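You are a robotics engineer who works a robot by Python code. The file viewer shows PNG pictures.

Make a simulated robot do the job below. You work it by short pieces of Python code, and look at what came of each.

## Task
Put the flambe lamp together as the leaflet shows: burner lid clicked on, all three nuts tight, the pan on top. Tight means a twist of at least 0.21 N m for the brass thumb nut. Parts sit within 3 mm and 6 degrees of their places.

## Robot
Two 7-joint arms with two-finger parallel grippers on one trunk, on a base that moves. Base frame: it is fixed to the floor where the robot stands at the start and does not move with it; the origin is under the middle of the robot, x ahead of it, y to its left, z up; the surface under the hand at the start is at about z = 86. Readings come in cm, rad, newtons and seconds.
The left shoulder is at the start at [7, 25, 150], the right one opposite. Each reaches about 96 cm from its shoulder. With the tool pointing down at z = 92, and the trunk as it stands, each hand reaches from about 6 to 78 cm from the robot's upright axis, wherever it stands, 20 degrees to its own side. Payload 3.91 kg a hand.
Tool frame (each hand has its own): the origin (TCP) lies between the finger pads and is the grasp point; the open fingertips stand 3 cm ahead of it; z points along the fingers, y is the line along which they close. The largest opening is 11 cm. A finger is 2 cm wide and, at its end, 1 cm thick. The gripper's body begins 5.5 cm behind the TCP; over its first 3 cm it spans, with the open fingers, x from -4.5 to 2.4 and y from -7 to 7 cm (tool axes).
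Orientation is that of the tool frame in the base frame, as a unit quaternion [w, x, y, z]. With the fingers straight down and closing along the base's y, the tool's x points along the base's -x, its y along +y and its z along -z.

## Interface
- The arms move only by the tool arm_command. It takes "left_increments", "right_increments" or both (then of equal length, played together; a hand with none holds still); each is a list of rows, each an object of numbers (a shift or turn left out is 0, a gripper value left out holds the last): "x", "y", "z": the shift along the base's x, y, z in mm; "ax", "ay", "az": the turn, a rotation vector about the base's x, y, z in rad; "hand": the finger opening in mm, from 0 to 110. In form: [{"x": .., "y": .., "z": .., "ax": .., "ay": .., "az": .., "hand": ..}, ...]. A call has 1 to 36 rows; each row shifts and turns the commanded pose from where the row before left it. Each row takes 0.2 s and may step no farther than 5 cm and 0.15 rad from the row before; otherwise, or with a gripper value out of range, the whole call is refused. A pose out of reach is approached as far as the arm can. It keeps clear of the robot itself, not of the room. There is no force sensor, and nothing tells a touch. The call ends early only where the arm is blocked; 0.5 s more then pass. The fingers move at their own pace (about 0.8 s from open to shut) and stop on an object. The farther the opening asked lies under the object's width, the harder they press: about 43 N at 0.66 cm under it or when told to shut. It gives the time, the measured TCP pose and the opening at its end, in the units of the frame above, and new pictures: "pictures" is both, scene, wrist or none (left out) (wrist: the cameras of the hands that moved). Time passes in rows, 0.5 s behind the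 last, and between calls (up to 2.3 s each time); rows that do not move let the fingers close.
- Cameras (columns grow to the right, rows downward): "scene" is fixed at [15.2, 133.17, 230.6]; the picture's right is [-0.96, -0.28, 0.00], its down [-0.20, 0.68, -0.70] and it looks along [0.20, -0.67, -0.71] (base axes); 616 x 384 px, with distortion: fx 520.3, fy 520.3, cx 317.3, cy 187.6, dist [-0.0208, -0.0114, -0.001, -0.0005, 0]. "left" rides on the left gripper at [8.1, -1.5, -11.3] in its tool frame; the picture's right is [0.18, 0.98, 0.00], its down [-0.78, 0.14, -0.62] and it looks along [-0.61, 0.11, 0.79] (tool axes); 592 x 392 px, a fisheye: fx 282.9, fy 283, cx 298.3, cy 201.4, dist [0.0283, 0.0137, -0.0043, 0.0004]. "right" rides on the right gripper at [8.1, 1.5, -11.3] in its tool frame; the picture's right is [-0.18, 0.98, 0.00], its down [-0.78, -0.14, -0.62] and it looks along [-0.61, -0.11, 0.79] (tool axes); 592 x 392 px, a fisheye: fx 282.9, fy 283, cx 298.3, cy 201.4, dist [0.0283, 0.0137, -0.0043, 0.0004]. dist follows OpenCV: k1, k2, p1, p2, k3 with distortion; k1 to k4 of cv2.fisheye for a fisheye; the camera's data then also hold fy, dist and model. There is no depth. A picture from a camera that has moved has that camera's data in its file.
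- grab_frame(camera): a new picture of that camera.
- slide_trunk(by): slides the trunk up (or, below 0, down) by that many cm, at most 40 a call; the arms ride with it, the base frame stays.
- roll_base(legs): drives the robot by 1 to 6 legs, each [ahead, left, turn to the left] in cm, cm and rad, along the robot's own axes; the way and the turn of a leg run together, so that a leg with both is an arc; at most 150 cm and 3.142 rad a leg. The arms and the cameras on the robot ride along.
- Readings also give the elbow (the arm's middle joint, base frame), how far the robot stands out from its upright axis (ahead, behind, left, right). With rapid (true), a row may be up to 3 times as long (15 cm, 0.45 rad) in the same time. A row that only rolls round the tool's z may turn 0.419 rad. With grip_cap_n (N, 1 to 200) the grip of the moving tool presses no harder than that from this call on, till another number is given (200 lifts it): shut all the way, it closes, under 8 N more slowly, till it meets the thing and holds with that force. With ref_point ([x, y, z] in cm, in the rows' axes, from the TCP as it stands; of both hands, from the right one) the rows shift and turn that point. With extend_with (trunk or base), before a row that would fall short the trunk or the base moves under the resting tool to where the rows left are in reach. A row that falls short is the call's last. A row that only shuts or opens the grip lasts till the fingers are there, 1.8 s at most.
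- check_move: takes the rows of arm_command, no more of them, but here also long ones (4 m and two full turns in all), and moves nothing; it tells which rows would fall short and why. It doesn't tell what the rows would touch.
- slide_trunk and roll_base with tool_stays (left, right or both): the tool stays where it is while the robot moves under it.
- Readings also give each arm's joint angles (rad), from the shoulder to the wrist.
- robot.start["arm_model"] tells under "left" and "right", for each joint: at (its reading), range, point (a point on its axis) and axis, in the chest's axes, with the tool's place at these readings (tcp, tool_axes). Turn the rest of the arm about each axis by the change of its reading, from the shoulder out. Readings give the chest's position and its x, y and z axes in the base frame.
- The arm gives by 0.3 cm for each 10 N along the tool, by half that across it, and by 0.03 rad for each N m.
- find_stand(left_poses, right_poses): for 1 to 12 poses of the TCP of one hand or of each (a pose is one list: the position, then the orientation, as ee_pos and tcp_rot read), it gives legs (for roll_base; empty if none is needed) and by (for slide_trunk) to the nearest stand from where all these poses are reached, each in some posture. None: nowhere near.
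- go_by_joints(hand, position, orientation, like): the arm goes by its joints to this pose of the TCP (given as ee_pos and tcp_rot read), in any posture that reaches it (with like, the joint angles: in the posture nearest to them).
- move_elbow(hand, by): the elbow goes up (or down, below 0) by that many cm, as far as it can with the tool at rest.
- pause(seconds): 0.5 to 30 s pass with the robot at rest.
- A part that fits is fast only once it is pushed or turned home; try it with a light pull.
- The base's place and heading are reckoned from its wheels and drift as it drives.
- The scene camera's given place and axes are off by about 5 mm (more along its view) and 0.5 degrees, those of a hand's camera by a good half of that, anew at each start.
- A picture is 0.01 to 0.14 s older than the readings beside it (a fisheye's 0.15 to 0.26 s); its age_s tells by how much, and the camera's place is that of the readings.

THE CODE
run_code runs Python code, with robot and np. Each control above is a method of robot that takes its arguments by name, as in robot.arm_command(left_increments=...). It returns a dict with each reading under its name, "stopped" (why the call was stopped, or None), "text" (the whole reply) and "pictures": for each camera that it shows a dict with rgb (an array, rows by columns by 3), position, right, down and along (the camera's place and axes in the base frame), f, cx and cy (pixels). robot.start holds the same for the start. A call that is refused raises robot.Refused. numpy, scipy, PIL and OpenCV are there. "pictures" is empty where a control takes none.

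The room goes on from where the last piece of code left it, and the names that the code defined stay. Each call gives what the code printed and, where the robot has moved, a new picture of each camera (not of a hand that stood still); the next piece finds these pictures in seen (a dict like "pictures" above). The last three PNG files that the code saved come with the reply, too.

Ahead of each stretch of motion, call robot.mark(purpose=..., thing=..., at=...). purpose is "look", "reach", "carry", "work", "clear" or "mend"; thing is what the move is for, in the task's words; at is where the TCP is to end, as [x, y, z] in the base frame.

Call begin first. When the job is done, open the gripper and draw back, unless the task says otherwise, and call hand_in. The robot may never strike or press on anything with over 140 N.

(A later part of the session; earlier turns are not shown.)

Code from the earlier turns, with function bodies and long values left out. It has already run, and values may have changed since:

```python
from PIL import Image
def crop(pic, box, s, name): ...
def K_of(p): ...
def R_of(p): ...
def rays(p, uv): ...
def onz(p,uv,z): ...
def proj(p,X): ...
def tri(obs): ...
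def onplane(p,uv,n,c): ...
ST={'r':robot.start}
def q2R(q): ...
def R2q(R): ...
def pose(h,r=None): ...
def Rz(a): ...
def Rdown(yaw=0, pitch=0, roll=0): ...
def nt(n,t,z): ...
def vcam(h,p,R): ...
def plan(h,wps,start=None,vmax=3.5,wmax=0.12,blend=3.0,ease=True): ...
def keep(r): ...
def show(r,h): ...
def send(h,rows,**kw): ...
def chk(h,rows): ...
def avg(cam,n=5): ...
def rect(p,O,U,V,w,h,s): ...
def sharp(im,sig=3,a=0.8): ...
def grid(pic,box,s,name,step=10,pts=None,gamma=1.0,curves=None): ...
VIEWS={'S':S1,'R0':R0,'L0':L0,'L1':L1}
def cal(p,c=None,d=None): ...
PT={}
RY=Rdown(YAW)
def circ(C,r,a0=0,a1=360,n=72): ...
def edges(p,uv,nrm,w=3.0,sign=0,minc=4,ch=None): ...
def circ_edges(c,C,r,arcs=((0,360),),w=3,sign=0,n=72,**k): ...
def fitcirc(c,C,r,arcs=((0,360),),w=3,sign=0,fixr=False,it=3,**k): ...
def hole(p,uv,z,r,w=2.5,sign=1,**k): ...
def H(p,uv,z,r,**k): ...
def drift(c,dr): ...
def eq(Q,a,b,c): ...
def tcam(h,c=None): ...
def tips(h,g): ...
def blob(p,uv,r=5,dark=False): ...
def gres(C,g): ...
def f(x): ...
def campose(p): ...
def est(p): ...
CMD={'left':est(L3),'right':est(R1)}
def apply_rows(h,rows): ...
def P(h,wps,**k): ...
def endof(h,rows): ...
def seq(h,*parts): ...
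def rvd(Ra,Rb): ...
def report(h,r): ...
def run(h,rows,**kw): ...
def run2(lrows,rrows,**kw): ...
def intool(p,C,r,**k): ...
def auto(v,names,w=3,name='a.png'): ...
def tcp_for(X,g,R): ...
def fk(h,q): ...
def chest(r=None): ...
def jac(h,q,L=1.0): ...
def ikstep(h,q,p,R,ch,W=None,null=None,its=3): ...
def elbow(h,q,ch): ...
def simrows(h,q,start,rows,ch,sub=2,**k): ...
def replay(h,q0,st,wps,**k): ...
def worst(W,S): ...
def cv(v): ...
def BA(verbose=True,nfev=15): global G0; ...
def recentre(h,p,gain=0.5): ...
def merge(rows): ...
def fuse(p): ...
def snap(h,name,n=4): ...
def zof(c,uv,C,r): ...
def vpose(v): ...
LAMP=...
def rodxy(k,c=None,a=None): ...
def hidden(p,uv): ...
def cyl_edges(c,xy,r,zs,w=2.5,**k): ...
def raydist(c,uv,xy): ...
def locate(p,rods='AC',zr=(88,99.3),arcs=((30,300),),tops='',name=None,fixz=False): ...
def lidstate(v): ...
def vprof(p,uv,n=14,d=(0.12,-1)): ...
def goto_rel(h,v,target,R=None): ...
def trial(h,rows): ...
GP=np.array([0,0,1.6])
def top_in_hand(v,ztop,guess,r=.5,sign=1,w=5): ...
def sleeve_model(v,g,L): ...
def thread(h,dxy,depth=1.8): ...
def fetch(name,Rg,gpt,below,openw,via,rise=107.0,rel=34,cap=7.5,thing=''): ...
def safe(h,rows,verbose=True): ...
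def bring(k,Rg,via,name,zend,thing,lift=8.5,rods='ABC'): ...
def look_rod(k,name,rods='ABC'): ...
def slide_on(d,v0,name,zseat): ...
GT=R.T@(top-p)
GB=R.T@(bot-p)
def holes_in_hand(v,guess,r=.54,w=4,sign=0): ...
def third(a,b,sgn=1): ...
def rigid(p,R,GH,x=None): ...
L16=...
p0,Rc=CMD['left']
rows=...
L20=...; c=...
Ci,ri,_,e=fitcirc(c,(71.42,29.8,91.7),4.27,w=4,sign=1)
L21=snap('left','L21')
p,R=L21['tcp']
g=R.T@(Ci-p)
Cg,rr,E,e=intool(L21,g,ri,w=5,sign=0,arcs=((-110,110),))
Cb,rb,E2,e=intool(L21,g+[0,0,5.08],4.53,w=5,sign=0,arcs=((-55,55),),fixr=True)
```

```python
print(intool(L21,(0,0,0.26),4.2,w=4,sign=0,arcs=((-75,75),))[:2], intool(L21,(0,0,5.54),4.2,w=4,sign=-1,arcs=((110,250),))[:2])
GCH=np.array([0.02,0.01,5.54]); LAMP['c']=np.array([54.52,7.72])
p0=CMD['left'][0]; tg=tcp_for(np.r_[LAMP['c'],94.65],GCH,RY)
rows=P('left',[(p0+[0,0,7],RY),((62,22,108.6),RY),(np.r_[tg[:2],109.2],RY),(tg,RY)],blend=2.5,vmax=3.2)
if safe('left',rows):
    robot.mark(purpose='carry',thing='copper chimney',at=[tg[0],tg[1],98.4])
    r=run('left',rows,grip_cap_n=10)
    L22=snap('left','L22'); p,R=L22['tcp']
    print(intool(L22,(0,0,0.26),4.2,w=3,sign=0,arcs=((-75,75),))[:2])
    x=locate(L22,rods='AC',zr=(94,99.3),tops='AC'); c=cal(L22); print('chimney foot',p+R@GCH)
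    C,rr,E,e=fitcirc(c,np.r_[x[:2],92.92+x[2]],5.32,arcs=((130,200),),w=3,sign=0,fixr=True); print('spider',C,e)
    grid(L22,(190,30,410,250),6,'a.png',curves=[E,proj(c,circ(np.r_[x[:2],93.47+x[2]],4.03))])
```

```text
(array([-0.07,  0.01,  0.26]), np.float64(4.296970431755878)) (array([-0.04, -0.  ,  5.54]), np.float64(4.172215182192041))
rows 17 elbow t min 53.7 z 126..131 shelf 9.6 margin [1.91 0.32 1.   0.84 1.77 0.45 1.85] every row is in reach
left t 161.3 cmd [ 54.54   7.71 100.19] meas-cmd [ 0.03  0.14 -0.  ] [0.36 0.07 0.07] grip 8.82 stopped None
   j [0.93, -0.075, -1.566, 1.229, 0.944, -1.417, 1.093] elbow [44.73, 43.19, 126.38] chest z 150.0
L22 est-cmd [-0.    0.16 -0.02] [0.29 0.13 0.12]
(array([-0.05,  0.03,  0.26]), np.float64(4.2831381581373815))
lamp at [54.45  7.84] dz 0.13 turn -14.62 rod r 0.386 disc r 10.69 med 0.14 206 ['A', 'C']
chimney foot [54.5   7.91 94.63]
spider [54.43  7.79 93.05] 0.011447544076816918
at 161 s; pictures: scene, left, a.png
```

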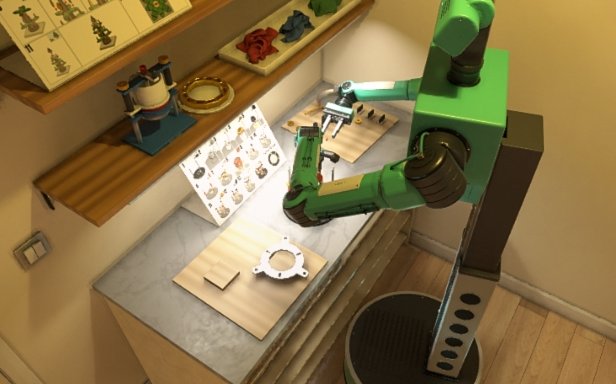

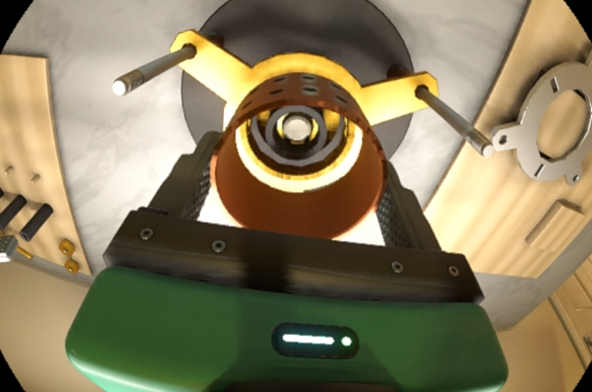

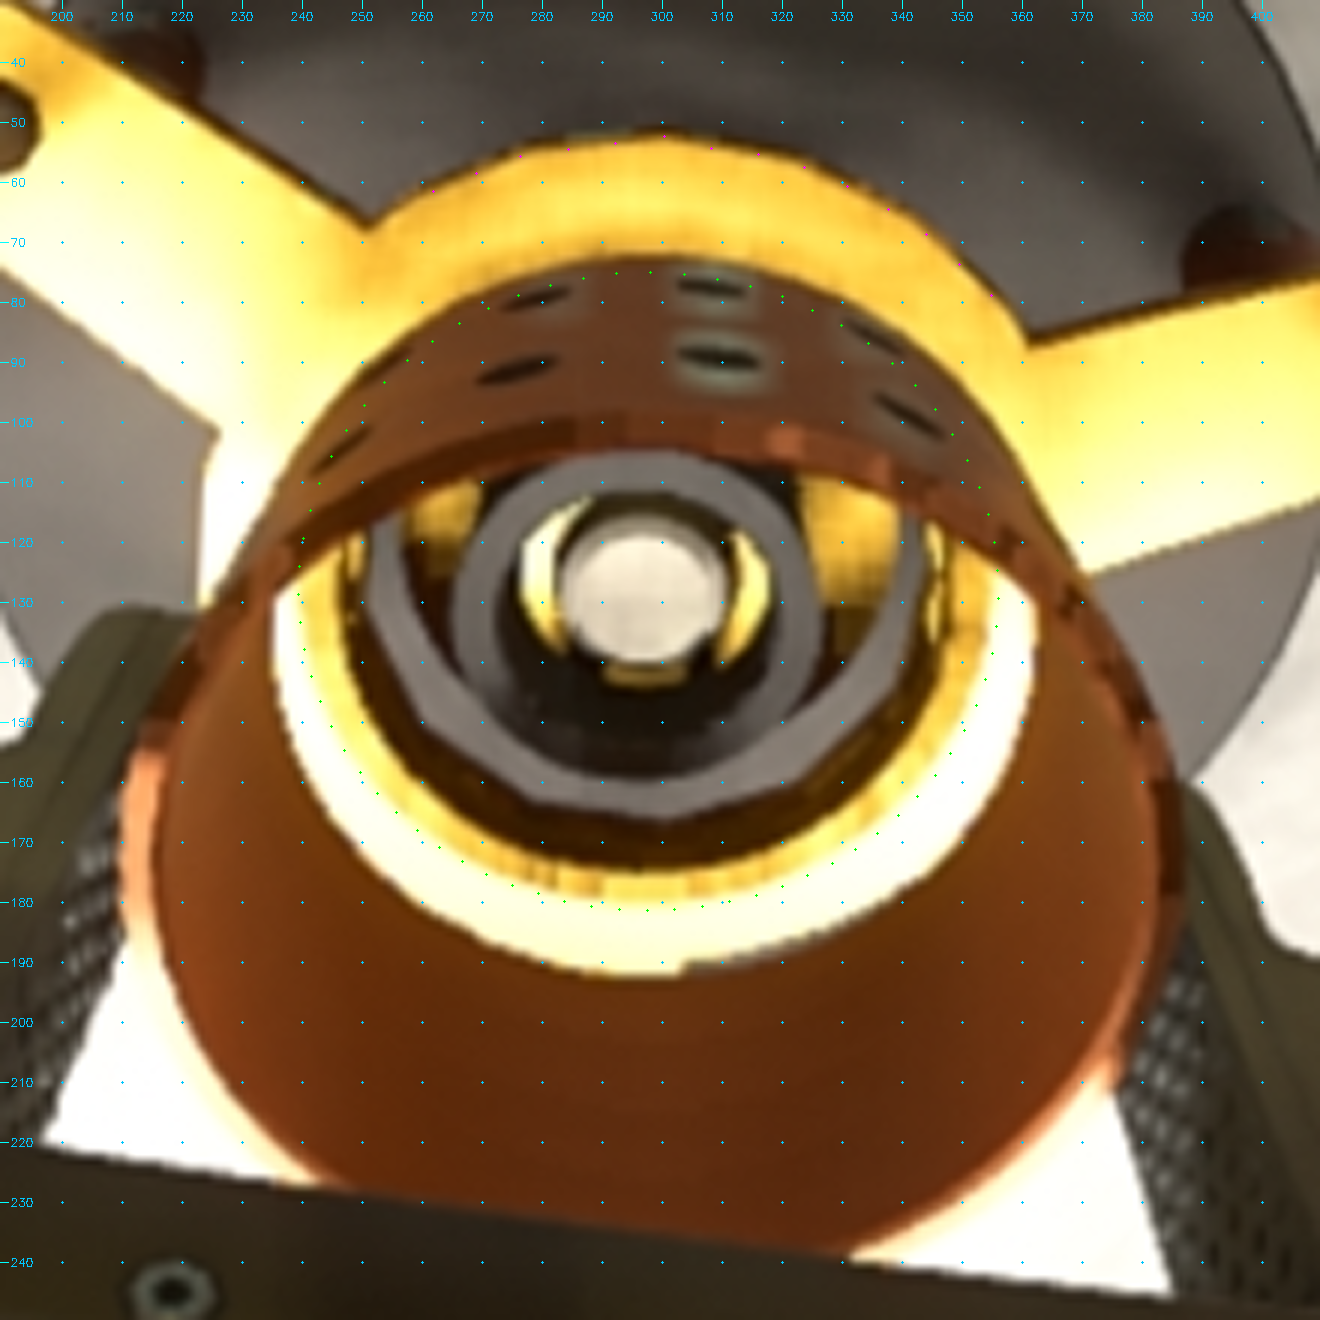

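```python
p0,Rc=CMD['left']; p1=p0+[-0.10,-0.09,0]
r=run('left',P('left',[(p1+[0,0,-0.25],Rc),(np.r_[p1[:2],98.38],Rc)],vmax=0.5,blend=0))
L23=snap('left','L23'); p,R=L23['tcp']
print(intool(L23,(0,0,0.26),4.2,w=3,sign=0,arcs=((-75,75),))[:2])
x=locate(L23,rods='AC',zr=(94,99.3),tops='AC'); print('chimney foot',p+R@GCH-[0,0,x[2]])
a=grid(L23,(190,40,410,250),4,None); b=grid(avg('right'),(200,10,340,150),6,None)
Image.fromarray(np.concatenate([a,b],1)).save('a.png')
```

```text
left t 163.0 cmd [54.44  7.62 98.38] meas-cmd [ 0.13  0.15 -0.03] [0.24 0.08 0.07] grip 8.81 stopped None
   j [0.918, -0.089, -1.592, 1.182, 0.944, -1.375, 1.082] elbow [44.43, 42.63, 125.88] chest z 150.03
L23 est-cmd [ 0.07  0.08 -0.08] [0.26 0.1  0.14]
(array([0.02, 0.01, 0.26]), np.float64(4.259065892444025))
lamp at [54.54  7.76] dz 0.05 turn -14.67 rod r 0.386 disc r 10.69 med 0.13 200 ['A', 'C']
chimney foot [54.48  7.74 92.71]
at 163 s; pictures: scene, left, a.png
```

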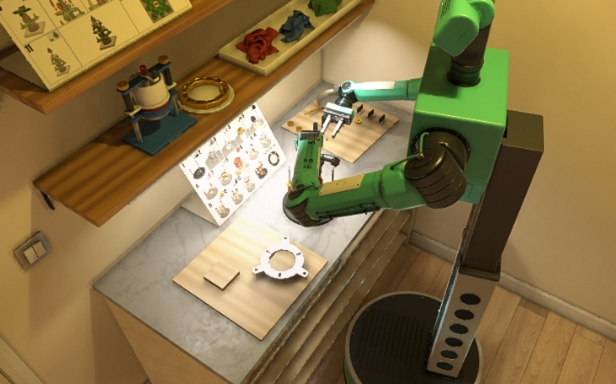

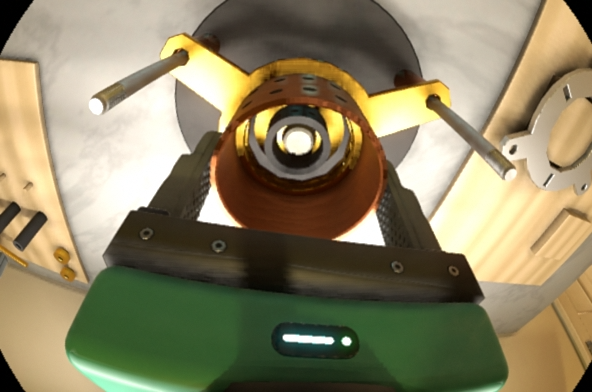

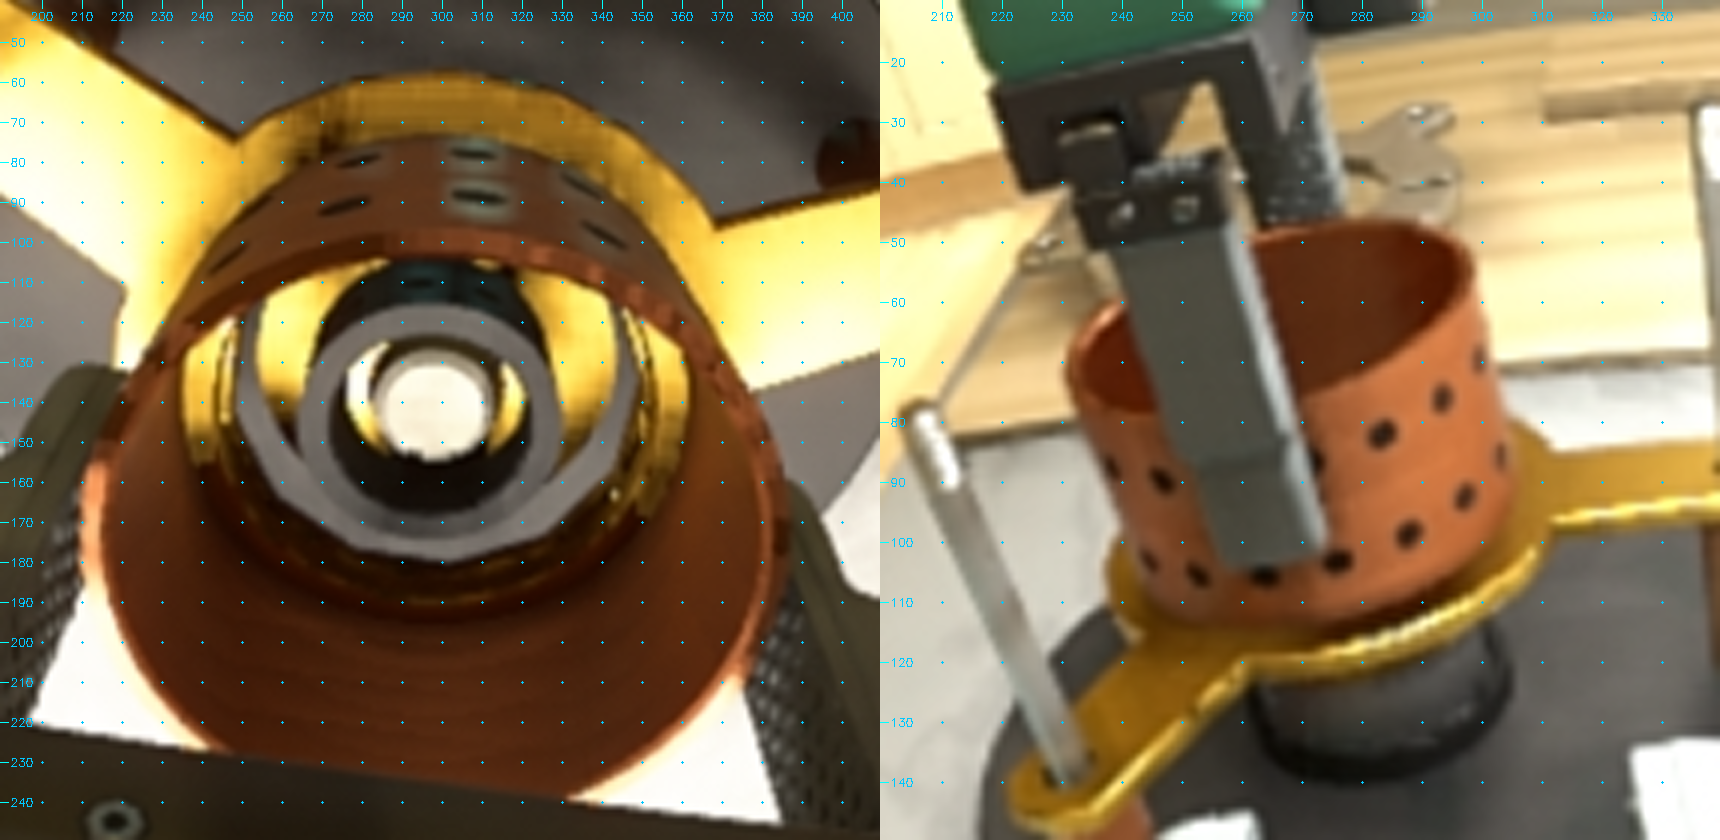

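```python
p0,Rc=CMD['left']; RPK=Rdown(-92,40); PPK=np.array([55,38,104.])
print(proj(cal(dict(vcam('left',PPK,RPK),hand='left')),[PT['At'],PT['Bt'],PT['Ct'],PT['Ab'],np.r_[LAMP['c'],106]]))
rows=seq('left',[{'hand':106}],([(np.r_[p0[:2],107],Rc),((55,22,108.5),Rdown(-45,14),110),(PPK,RPK)],dict(blend=3)))
if safe('left',rows):
    robot.mark(purpose='clear',thing='copper chimney',at=list(PPK))
    r=run('left',rows)
    L24=snap('left','L24'); R38=snap('right','R38')
    ims=[]
    for v,box in((L24,(200,50,380,210)),(R38,(190,10,370,170))):
        c=cal(v); x=locate(v,rods='ABC',zr=(94,99.3),arcs=None,tops='',fixz=True)
        ims.append(grid(v,box,5,None,curves=[proj(c,circ(np.r_[LAMP['c'],98.15],4.5)),proj(c,circ(np.r_[LAMP['c'],92.87],4.5))],pts=proj(c,[np.r_[rodxy(k),101.38] for k in'ABC'])))
    Image.fromarray(np.concatenate(ims,1)).save('a.png')
```

```text
[[261.49 207.89]
 [331.03 228.61]
 [241.95 219.9 ]
 [277.29 109.11]
 [274.41 249.5 ]]
rows 18 elbow t min 53.2 z 126..136 shelf 14.2 margin [1.9  0.31 0.86 0.62 1.12 0.5  1.86] every row is in reach
left t 167.4 cmd [ 55.  38. 104.] meas-cmd [ 0.03  0.17 -0.05] [-0.38  0.13 -0.03] grip 11.0 stopped None
   j [0.995, 0.871, -1.653, 1.744, 1.744, -0.641, -1.051] elbow [35.49, 77.34, 134.95] chest z 149.87
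L24 est-cmd [-0.01  0.14 -0.06] [-0.36  0.05 -0.01]
R38 est-cmd [-0.02 -0.06 -0.09] [ 0.09 -0.    0.33]
lamp at [54.24  7.75] dz 0.00 turn -15.15 rod r 0.407 disc r 10.72 med 1.09 166 []
lamp at [54.55  7.65] dz -0.00 turn -14.43 rod r 0.382 disc r 10.72 med 0.84 152 []
at 167 s; pictures: scene, left, a.png
```

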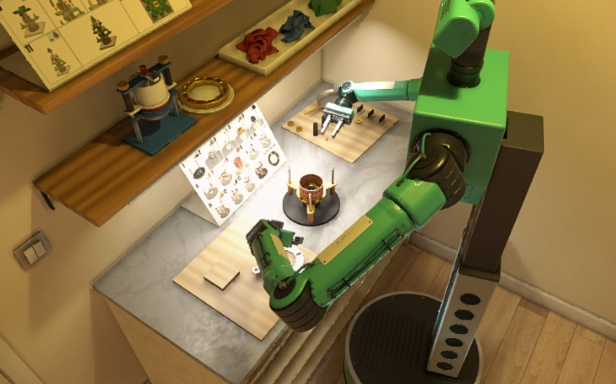

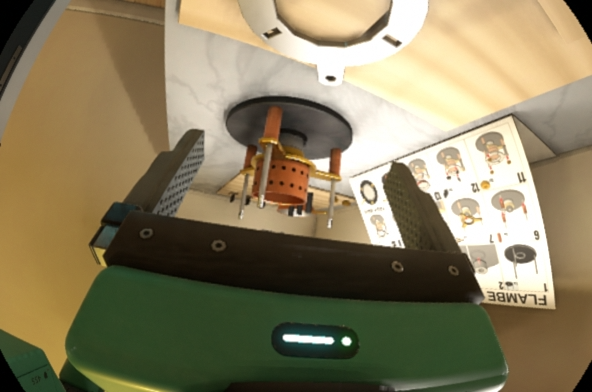

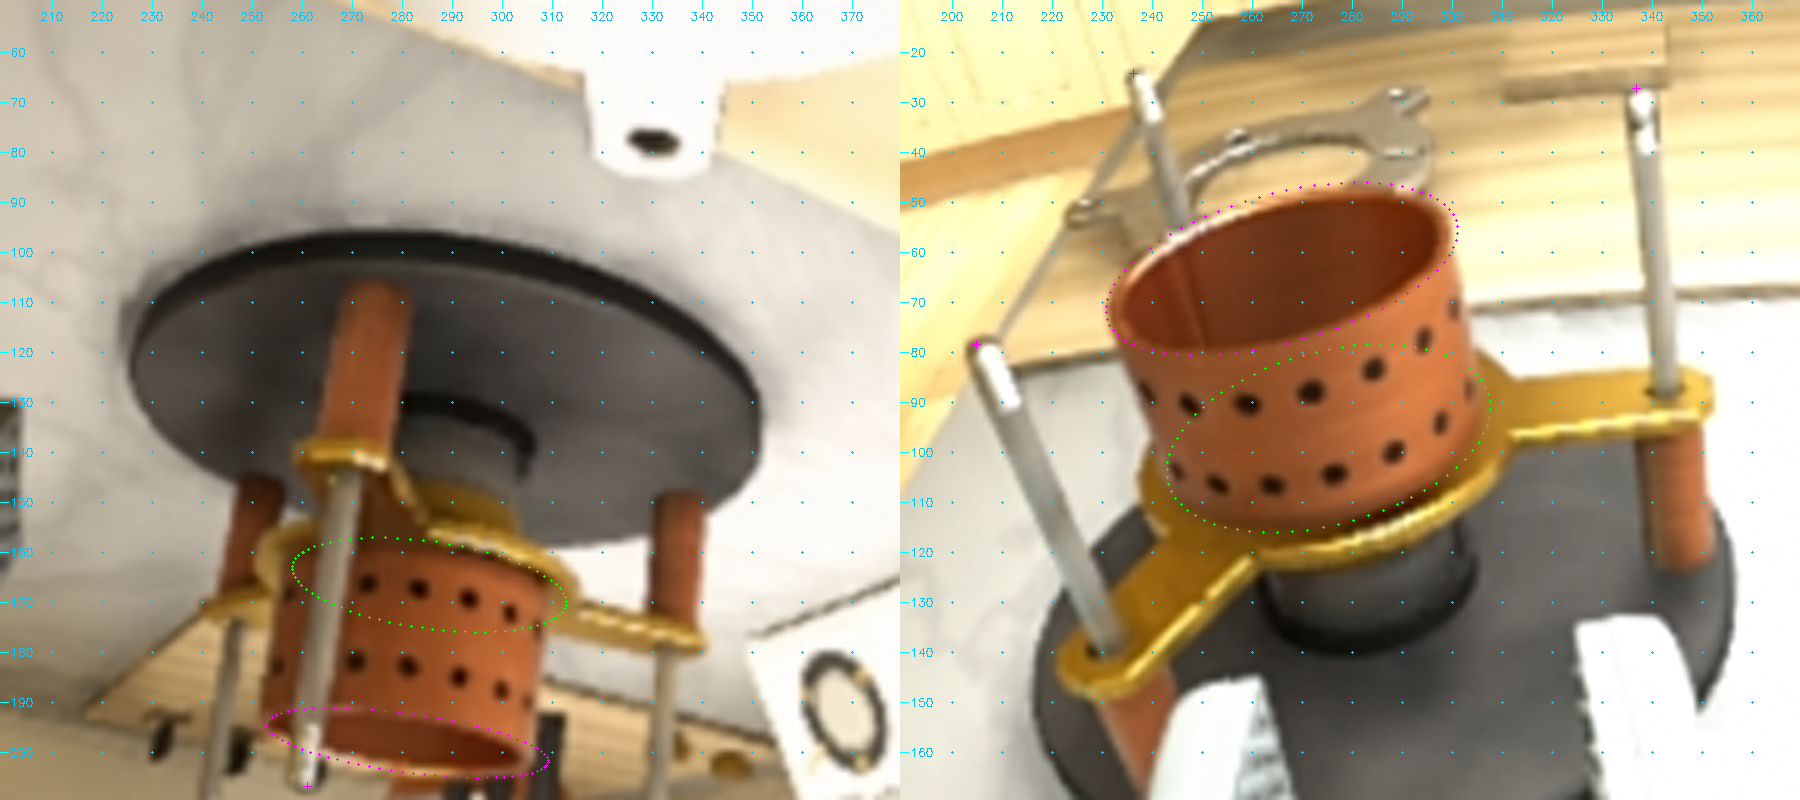

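```python
RS2=Rdown(-100,-31); SH=np.array([0.0,0.08,0]); print([PT[k] for k in('bk1','bk2','bk3')])
recentre('right',R38,0.6)
gp=tcp_for(PT['bk1']+SH-[0,0,2.2],GP,RS2)
rows=seq('right',([(gp+[-0.4,1,8],RS2,34),(gp+[0,0,3.5],RS2),(gp,RS2)],dict(blend=3.0)),[{'x':0},{'hand':0},{'x':0}])
def held_sleeve(name,key,L):
    global GT,GB
    v=snap('right',name); C2,g,rr,e,E=top_in_hand(v,PT[key][2],PT[key]+SH); print(C2,g,'r %.3f e %.3f'%(rr,e))
    GT=g.copy(); GB=sleeve_model(v,g,L); grid(v,(250,115,350,215),6,'c.png',curves=[E],gamma=.6)
    return abs(rr-.51)<.04 and e<.025 and abs(g[0]-1.13)<.45 and 1.7<ST['r']['right_gripper_width']<2.1
if safe('right',rows):
    robot.mark(purpose='reach',thing='black sleeve',at=list(gp))
    r=run('right',rows,grip_cap_n=7.5)
    print(held_sleeve('R39','bk1',6.2))
```

```text
[array([ 64.09, -30.56,  92.82]), array([ 61.95, -35.95,  92.82]), array([ 59.75, -41.33,  92.83])]
rows 14 elbow t min -24.4 z 121..126 shelf 12.2 margin [1.22 1.1  2.04 0.52 0.77 0.57 1.6 ] every row is in reach
right t 172.5 cmd [ 63.94 -31.29  91.99] meas-cmd [-0.03 -0.02  0.15] [-0.28  0.25  0.38] grip 1.91 stopped None
   j [0.586, 0.7, -0.494, 0.579, 1.477, -1.316, 1.176] elbow [31.71, -26.74, 124.91] chest z 149.95
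R39 est-cmd [-0.07  0.05  0.12] [-0.23  0.23  0.29]
[ 63.97 -30.38  92.82] [ 1.1  -0.05 -0.17] r 0.525 e 0.007
True
at 173 s; pictures: scene, right, c.png
```

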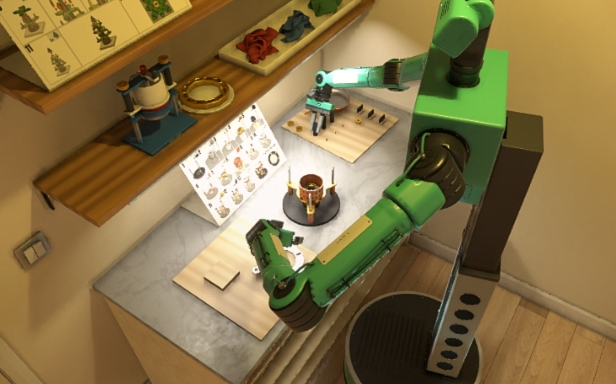

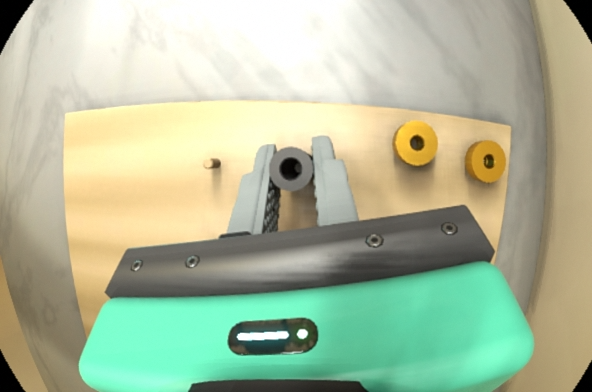

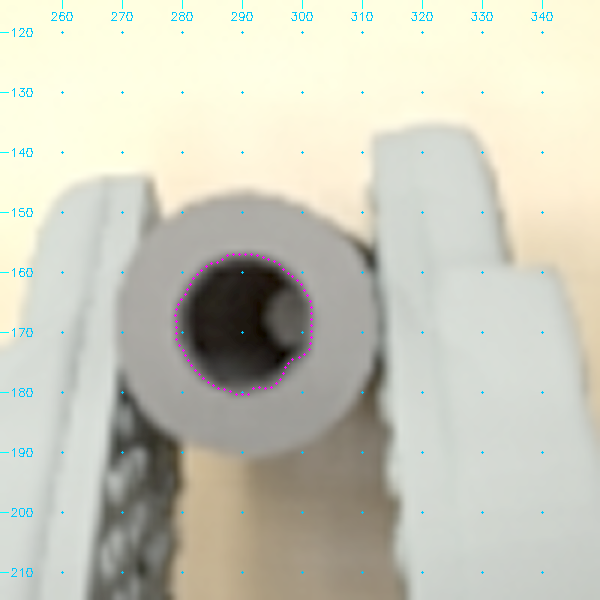

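```python
def along_ray(g,dist):
    o=tcam('right')['position']; u=(o-g)/np.linalg.norm(o-g); return g+u*dist
def bring(k,Rg,via,name,zend,thing,lift=8.5,rods='ABC',hov=102.35,drop=2.2):
    p0,R0_=CMD['right']; tg=tcp_for(np.r_[rodxy(k),hov],GB,Rg)
    rows=seq('right',([(p0+[0,0,lift],R0_)]+via+[(tg+[0,0,drop],Rg)],dict(blend=4)),[{'z':-drop*4},{'z':-drop*4},{'z':-drop*2}])
    if not safe('right',rows): return None
    robot.mark(purpose='carry',thing=thing,at=[tg[0],tg[1],zend])
    run('right',rows); return look_rod(k,name,rods)
GT=along_ray(GT,0.2); GB=sleeve_model(VIEWS['R39'],GT,6.3); print(GT,GB)
ZLOW=94; LAMP['c']=np.array([54.56,7.74])
d=bring('A',RS2,[((53,-8,109.5),RS2)],'R40',98.3,'black sleeve')
```

```text
[ 1.2  -0.03 -0.34] [-2.02 -0.03  5.07]
rows 22 elbow t min -28.5 z 117..128 shelf 8.1 margin [1.32 0.94 1.8  0.48 1.33 0.63 0.34] every row is in reach
right t 177.9 cmd [ 51.99  15.7  107.74] meas-cmd [-0.02  0.2   0.04] [-0.3   0.1   0.34] grip 1.83 stopped None
   j [0.358, 0.552, -0.792, 1.977, 0.909, -1.318, 2.637] elbow [26.33, -21.82, 118.05] chest z 149.96
R40 est-cmd [-0.01  0.21  0.09] [-0.22  0.13  0.28]
top in hand [ 1.28  0.03 -0.3 ] [ 1.2  -0.03 -0.34] 0.5012851348913433 0.012901790523662915
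lamp at [54.68  7.75] dz -0.01 turn -14.55 rod r 0.385 disc r 10.72 med 0.23 53 []
bottom [ 52.09  16.77 102.44] rod [52.24 16.58] delta [ 0.14 -0.18]
at 178 s; pictures: scene, right, b.png, a.png
```

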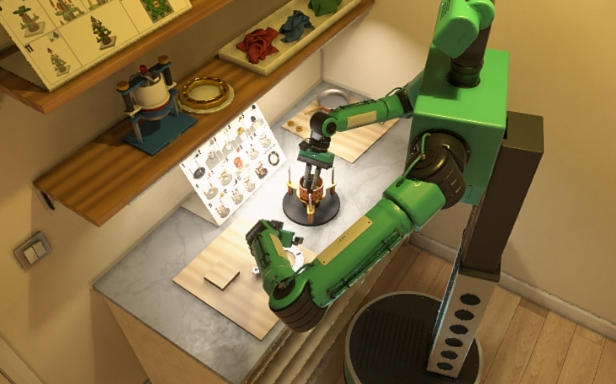

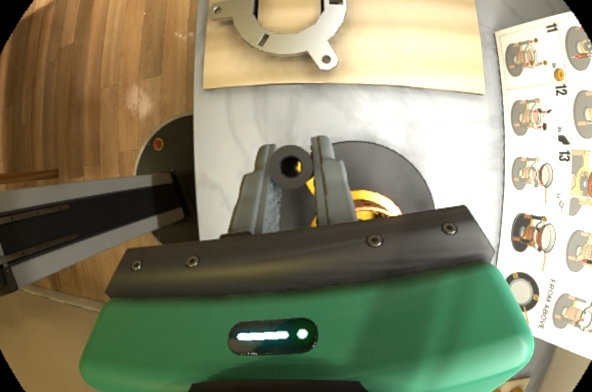

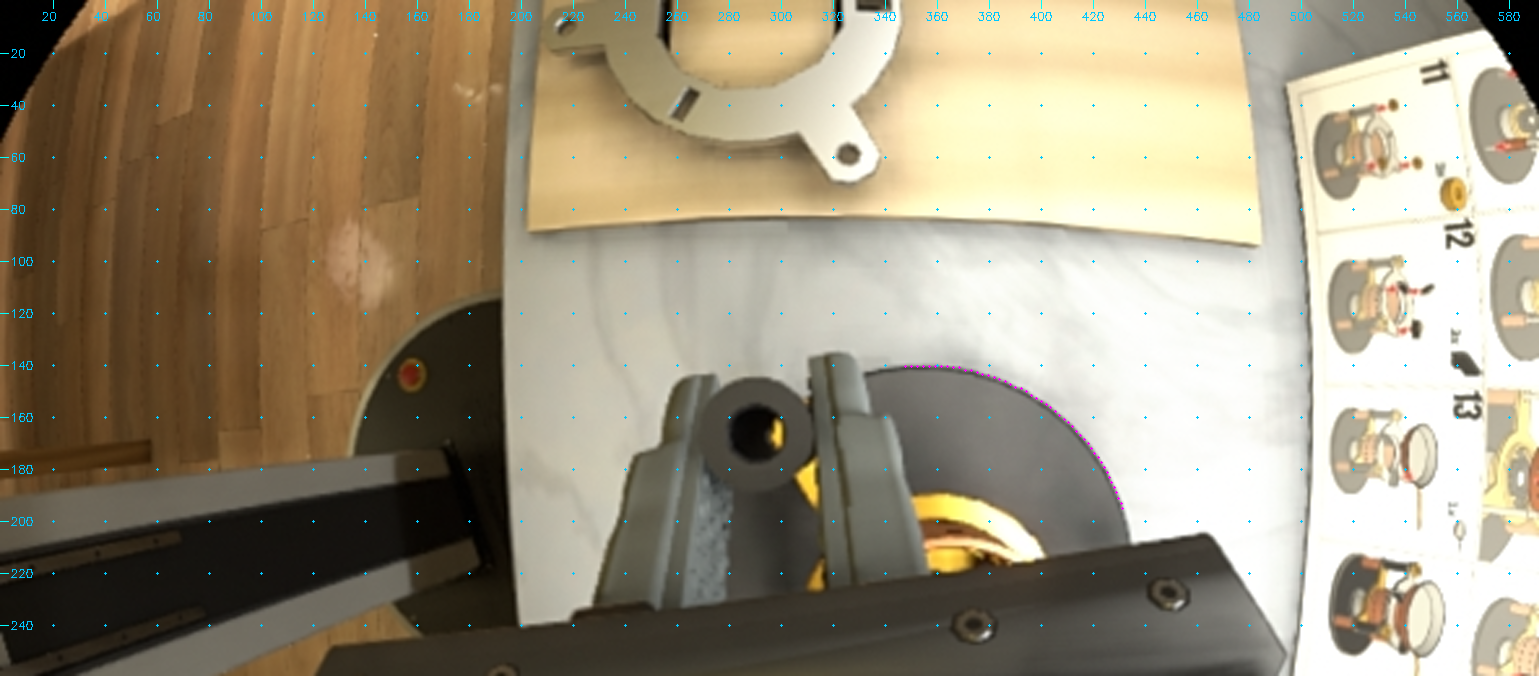

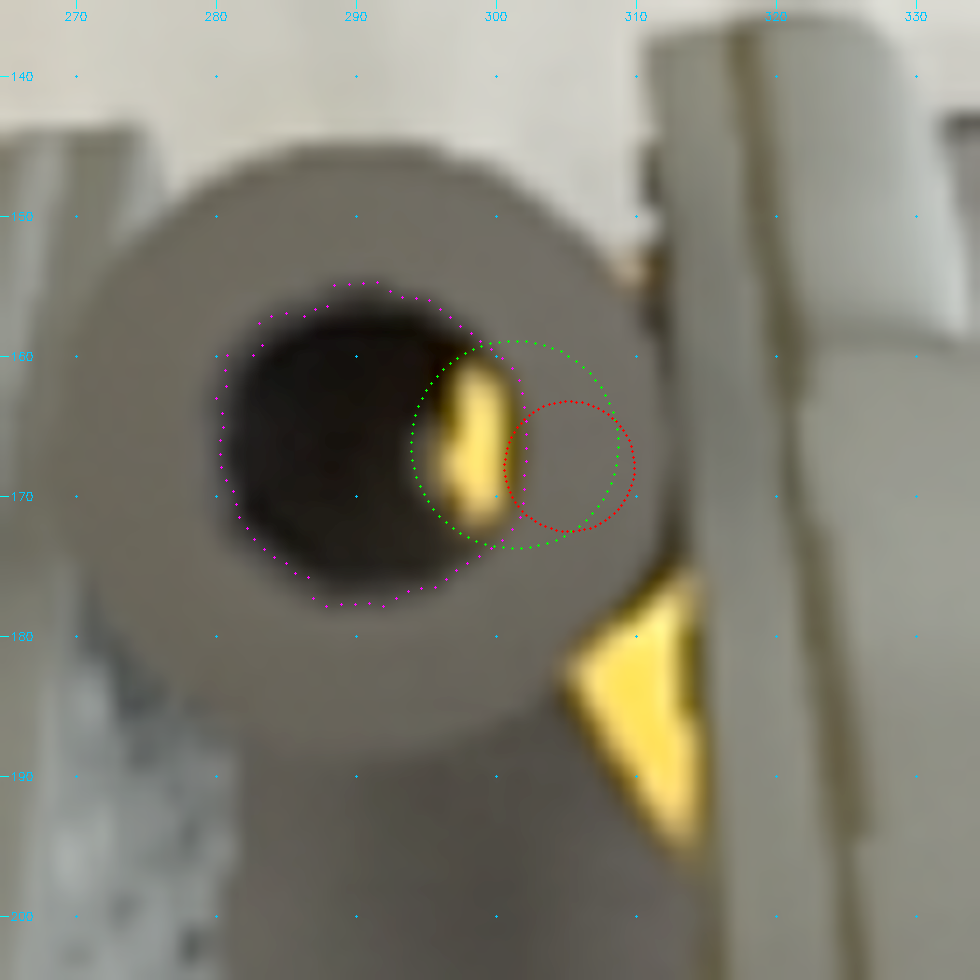

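```python
def close_in(d,k,name,dz=0.7):
    run('right',[{'x':d[0]*10,'y':d[1]*10,'z':-1.0},{'z':-(dz*10-1)/2},{'z':-(dz*10-1)/2}])
    dd=look_rod(k,name); v=avg('left'); u=proj(cal(v),np.r_[rodxy(k),101.38])[0]
    grid(v,(u[0]-25,u[1]-25,u[0]+25,u[1]+25),12,'b.png',step=5,gamma=.7); return dd
GT=np.array([1.27,-0.02,-0.31]); GB=GB+[0.02,0.01,0.01]
d=close_in((0.14,-0.14),'A','R41')
```

```text
right t 178.8 cmd [ 52.13  15.56 107.04] meas-cmd [-0.18  0.08  0.2 ] [-0.27  0.16  0.1 ] grip 1.83 stopped None
   j [0.349, 0.553, -0.794, 1.963, 0.908, -1.304, 2.625] elbow [26.23, -21.83, 117.84] chest z 149.96
R41 est-cmd [-0.14  0.14  0.19] [-0.24  0.17  0.15]
top in hand [ 1.28  0.03 -0.31] [ 1.27 -0.02 -0.31] 0.48960404945629704 0.012557587373357965
lamp at [54.43  7.87] dz 0.00 turn -14.55 rod r 0.385 disc r 10.72 med 0.28 56 []
bottom [ 52.11  16.57 101.83] rod [51.99 16.7 ] delta [-0.13  0.13]
at 179 s; pictures: scene, right, a.png, b.png
```

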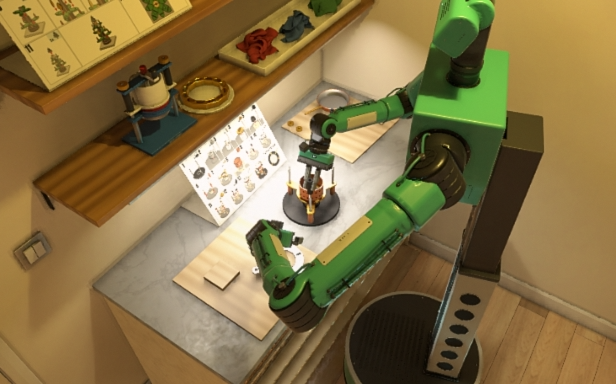

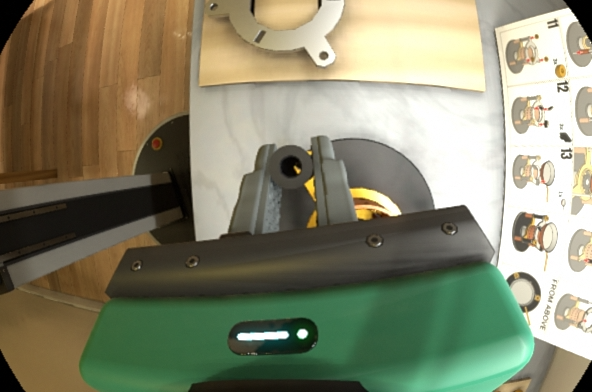

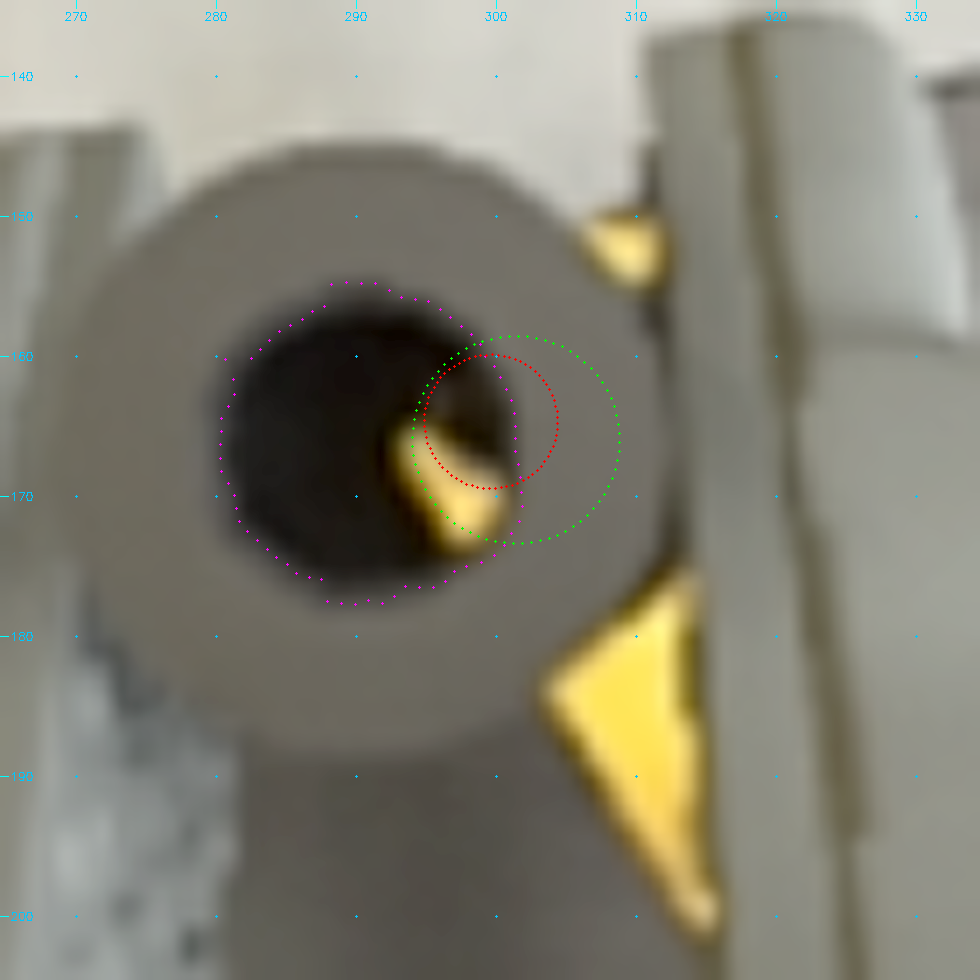

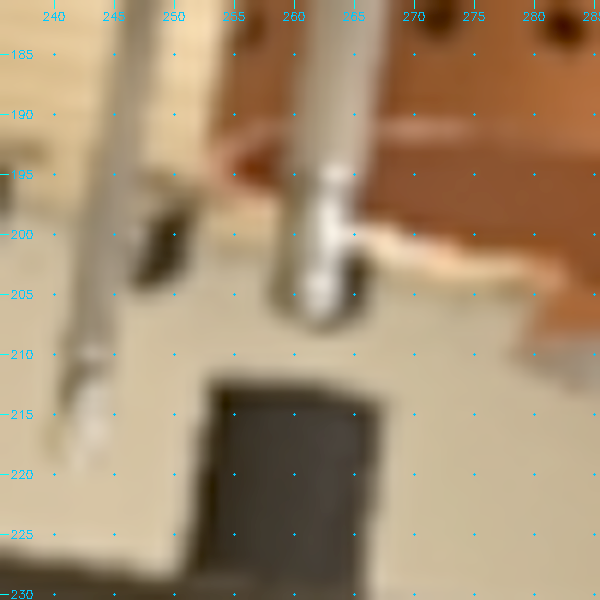

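```python
GB=GB+[-0.05,-0.03,-0.03]
d=close_in((0.02,0.18),'A','R42',dz=0.25)
```

```text
right t 179.7 cmd [ 52.15  15.74 106.79] meas-cmd [-0.22  0.    0.16] [-0.27  0.16  0.1 ] grip 1.83 stopped None
   j [0.347, 0.548, -0.796, 1.958, 0.902, -1.3, 2.621] elbow [26.1, -21.53, 117.59] chest z 149.96
R42 est-cmd [-0.19  0.02  0.08] [-0.27  0.15  0.11]
top in hand [ 1.29  0.02 -0.3 ] [ 1.27 -0.02 -0.31] 0.49291316647589856 0.016121657822182278
lamp at [54.47  7.77] dz 0.01 turn -14.55 rod r 0.385 disc r 10.72 med 0.19 54 []
bottom [ 52.05  16.58 101.47] rod [52.03 16.6 ] delta [-0.03  0.02]
at 180 s; pictures: scene, a.png, b.png
```

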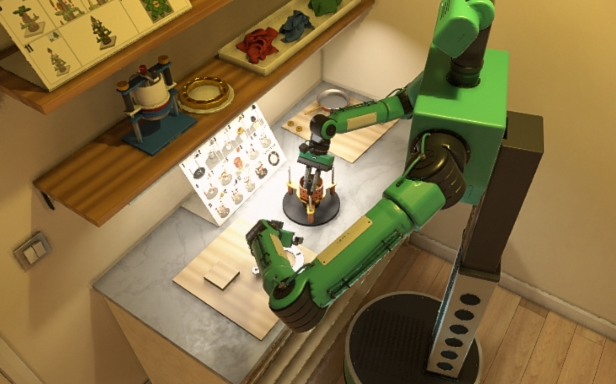

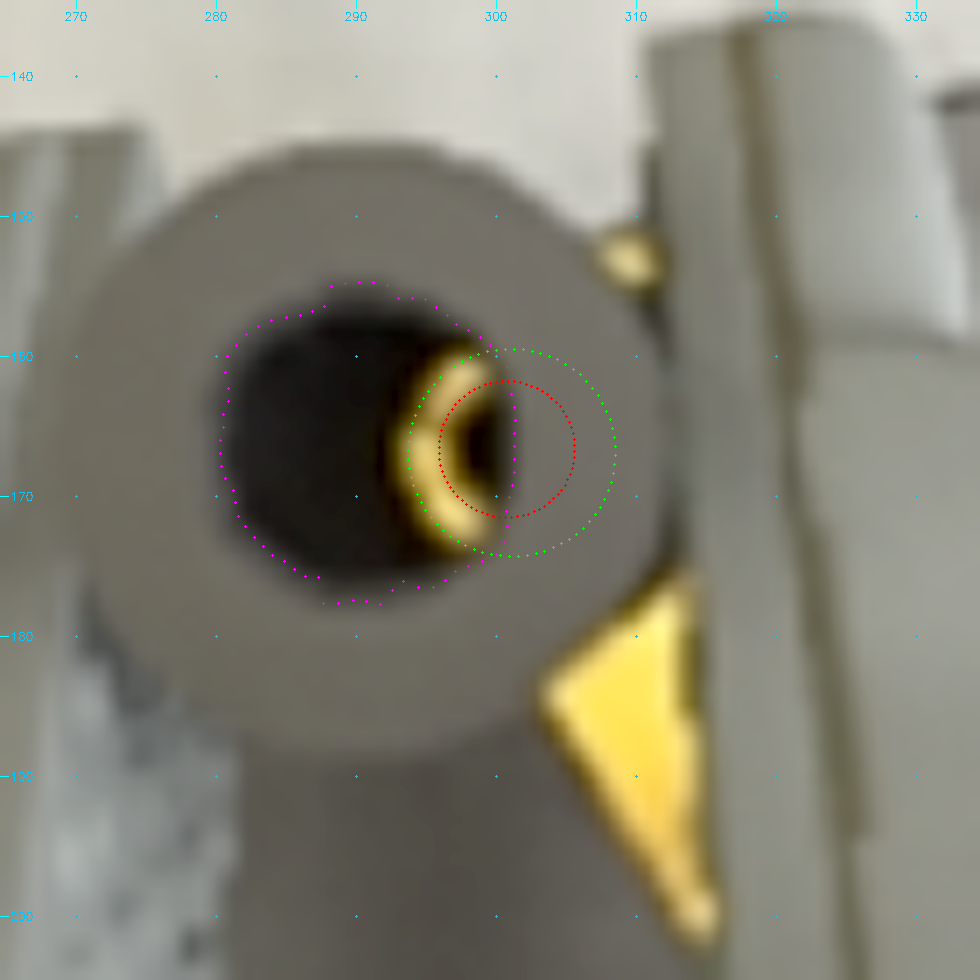

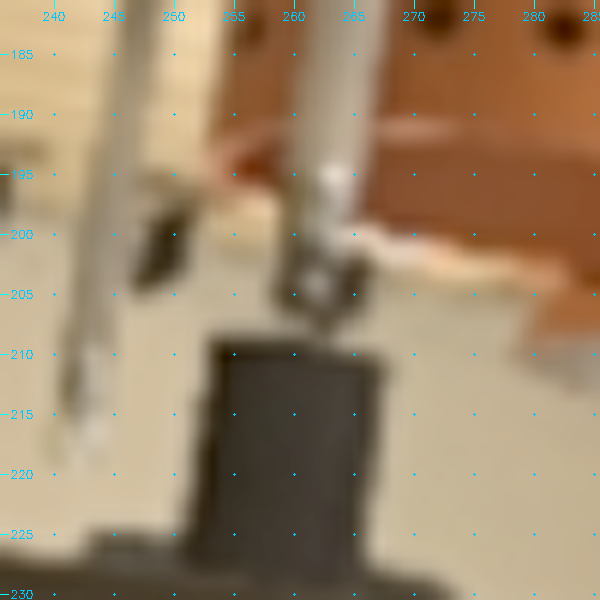

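```python
names=[k for k,v in globals().items() if callable(v) and getattr(v,'__module__',None) in (None,'__main__',globals().get('__name__')) and hasattr(v,'__code__')]
def slide_on(d,v0,name,zseat,tol=0.2):
    r=thread('right',d); v=snap('right',name,2); p,R=v['tcp']
    C2,g,rr,e,E=top_in_hand(v,(p+R@GT)[2],p+R@GT); off=v0['tcp'][0]-v0['cmd'][0]; dz=p[2]-CMD['right'][0][2]-off[2]
    print('top in hand',g,GT,'give',round(dz,2))
    if dz>0.3 or np.linalg.norm(g-GT)>tol: print('NOT FREE'); return False
    zt=zseat-(R@GB)[2]-(off[2]+dz/2); p0,Rc=CMD['right']
    run('right',P('right',[(np.r_[p0[:2],zt],Rc)],vmax=1.8))
    v=snap('right',name+'b',2); p,R=v['tcp']; print('bottom',p+R@GB); return True
robot.mark(purpose='carry',thing='first black sleeve onto its rod',at=[52.15,15.74,98.2])
print(slide_on((0.02,0),VIEWS['R42'],'R43',92.85))
```

```text
right t 181.2 cmd [ 52.17  15.74 104.99] meas-cmd [-0.04  0.07  0.1 ] [-0.27  0.16  0.1 ] grip 1.83 stopped None
   j [0.33, 0.543, -0.803, 1.92, 0.892, -1.267, 2.592] elbow [25.35, -21.23, 117.33] chest z 149.96
R43 est-cmd [-0.03  0.08  0.07] [-0.28  0.23  0.13]
top in hand [ 1.29  0.01 -0.3 ] [ 1.27 -0.02 -0.31] give -0.01
right t 182.6 cmd [52.17 15.74 98.17] meas-cmd [-0.1   0.01  0.08] [-0.27  0.16  0.1 ] grip 1.83 stopped None
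   j [0.284, 0.515, -0.84, 1.773, 0.866, -1.134, 2.494] elbow [24.08, -20.41, 116.07] chest z 149.96
R43b est-cmd [-0.1   0.03  0.08] [-0.2   0.2   0.19]
bottom [52.15 16.59 92.86]
True
at 183 s; pictures: scene, right
```

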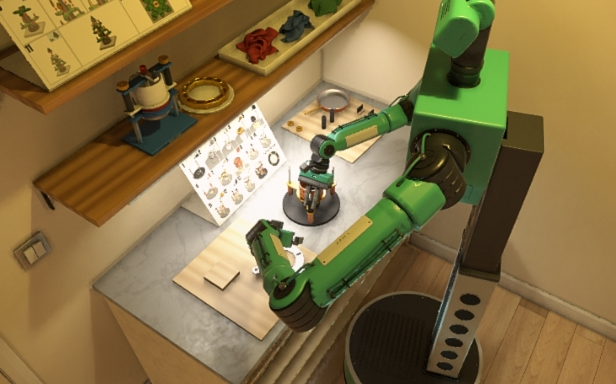

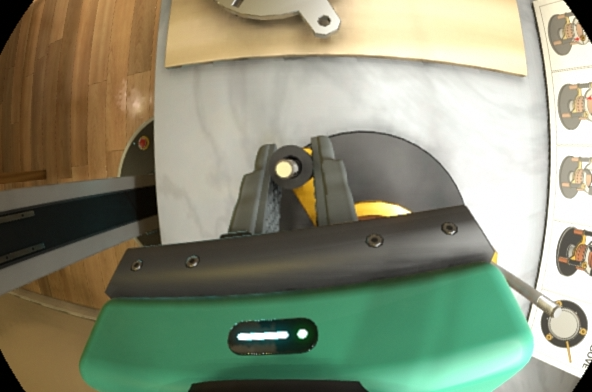

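```python
v=avg('left'); grid(v,(200,170,380,310),5,'b.png',step=20,gamma=.7)
r=fetch('bk2',RS2,GP,2.2,34,[(np.array([56,-10,107.]),RS2)],thing='second black sleeve')
print(held_sleeve('R44','bk2',6.2))
```

```text
rows 26 elbow t min -28.0 z 116..129 shelf 9.0 margin [1.38 0.92 1.73 0.28 1.25 0.62 0.4 ] every row is in reach
right t 190.1 cmd [ 61.8  -36.68  91.99] meas-cmd [-0.03 -0.07  0.07] [-0.04  0.1  -0.07] grip 1.94 stopped None
   j [0.693, 0.693, -0.501, 0.298, 1.489, -1.353, 0.963] elbow [34.3, -26.87, 127.11] chest z 149.95
R44 est-cmd [-0.04 -0.06  0.02] [-0.03  0.14 -0.02]
[ 61.88 -35.88  92.82] [ 1.17 -0.04 -0.25] r 0.519 e 0.006
True
at 190 s; pictures: scene, right, b.png, c.png
```

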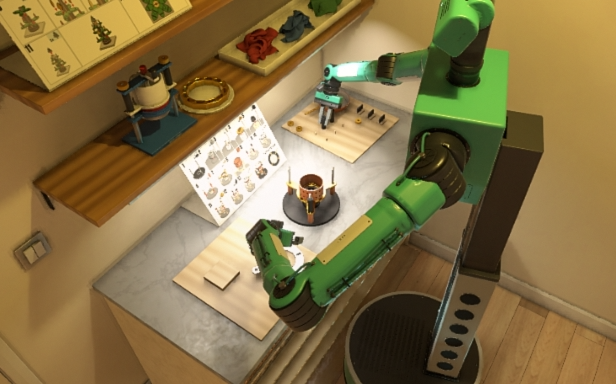

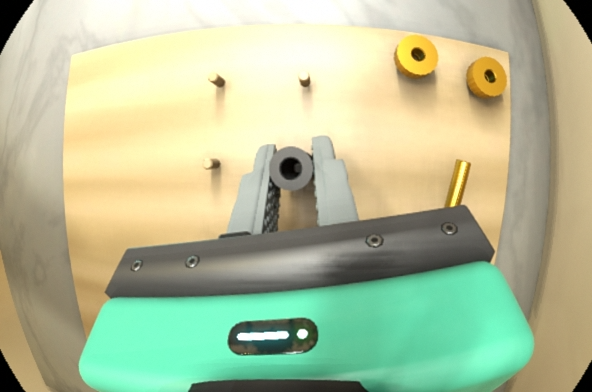

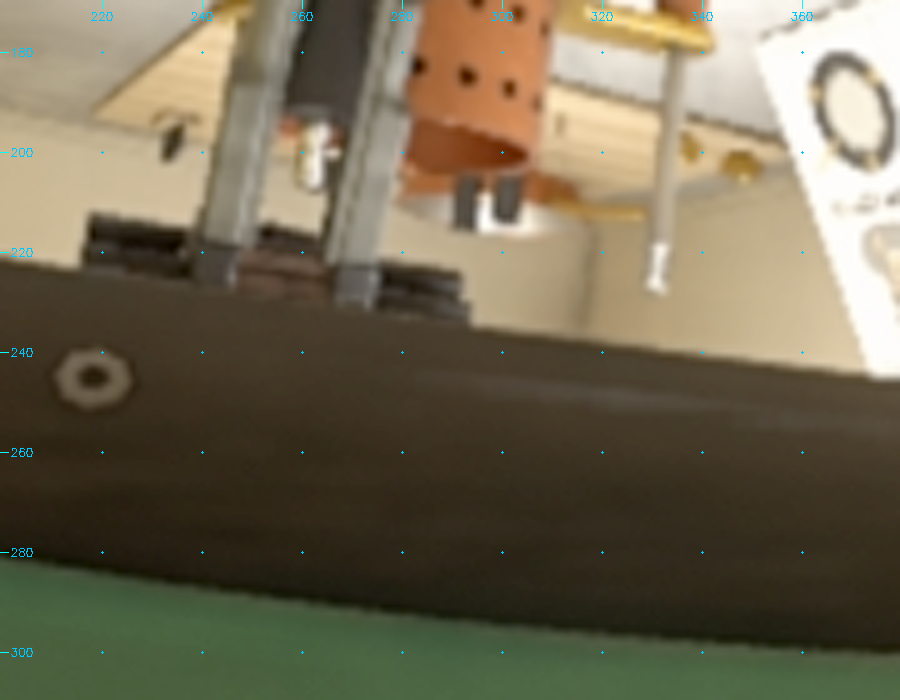

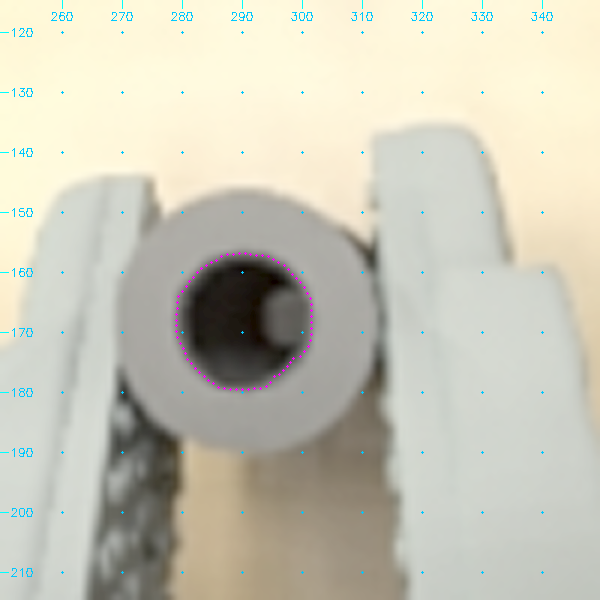

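```python
GT=along_ray(GT,0.1); GB=sleeve_model(VIEWS['R44'],GT,6.3); print(GT,GB,ZLOW)
RSB=Rdown(-118,-31)
d=bring(1 if False else 'B',RSB,[(np.array([62.5,-12,109.5]),RSB)],'R45',98.2,'second black sleeve onto the rear rod',rods='ABC')
print(d)
```

```text
[ 1.22 -0.03 -0.33] [-2.02 -0.03  5.07] 94
rows 20 elbow t min -26.4 z 121..128 shelf 5.2 margin [1.45 1.05 1.92 0.42 1.3  0.59 0.3 ] every row is in reach
None
at 190 s; pictures: scene
```

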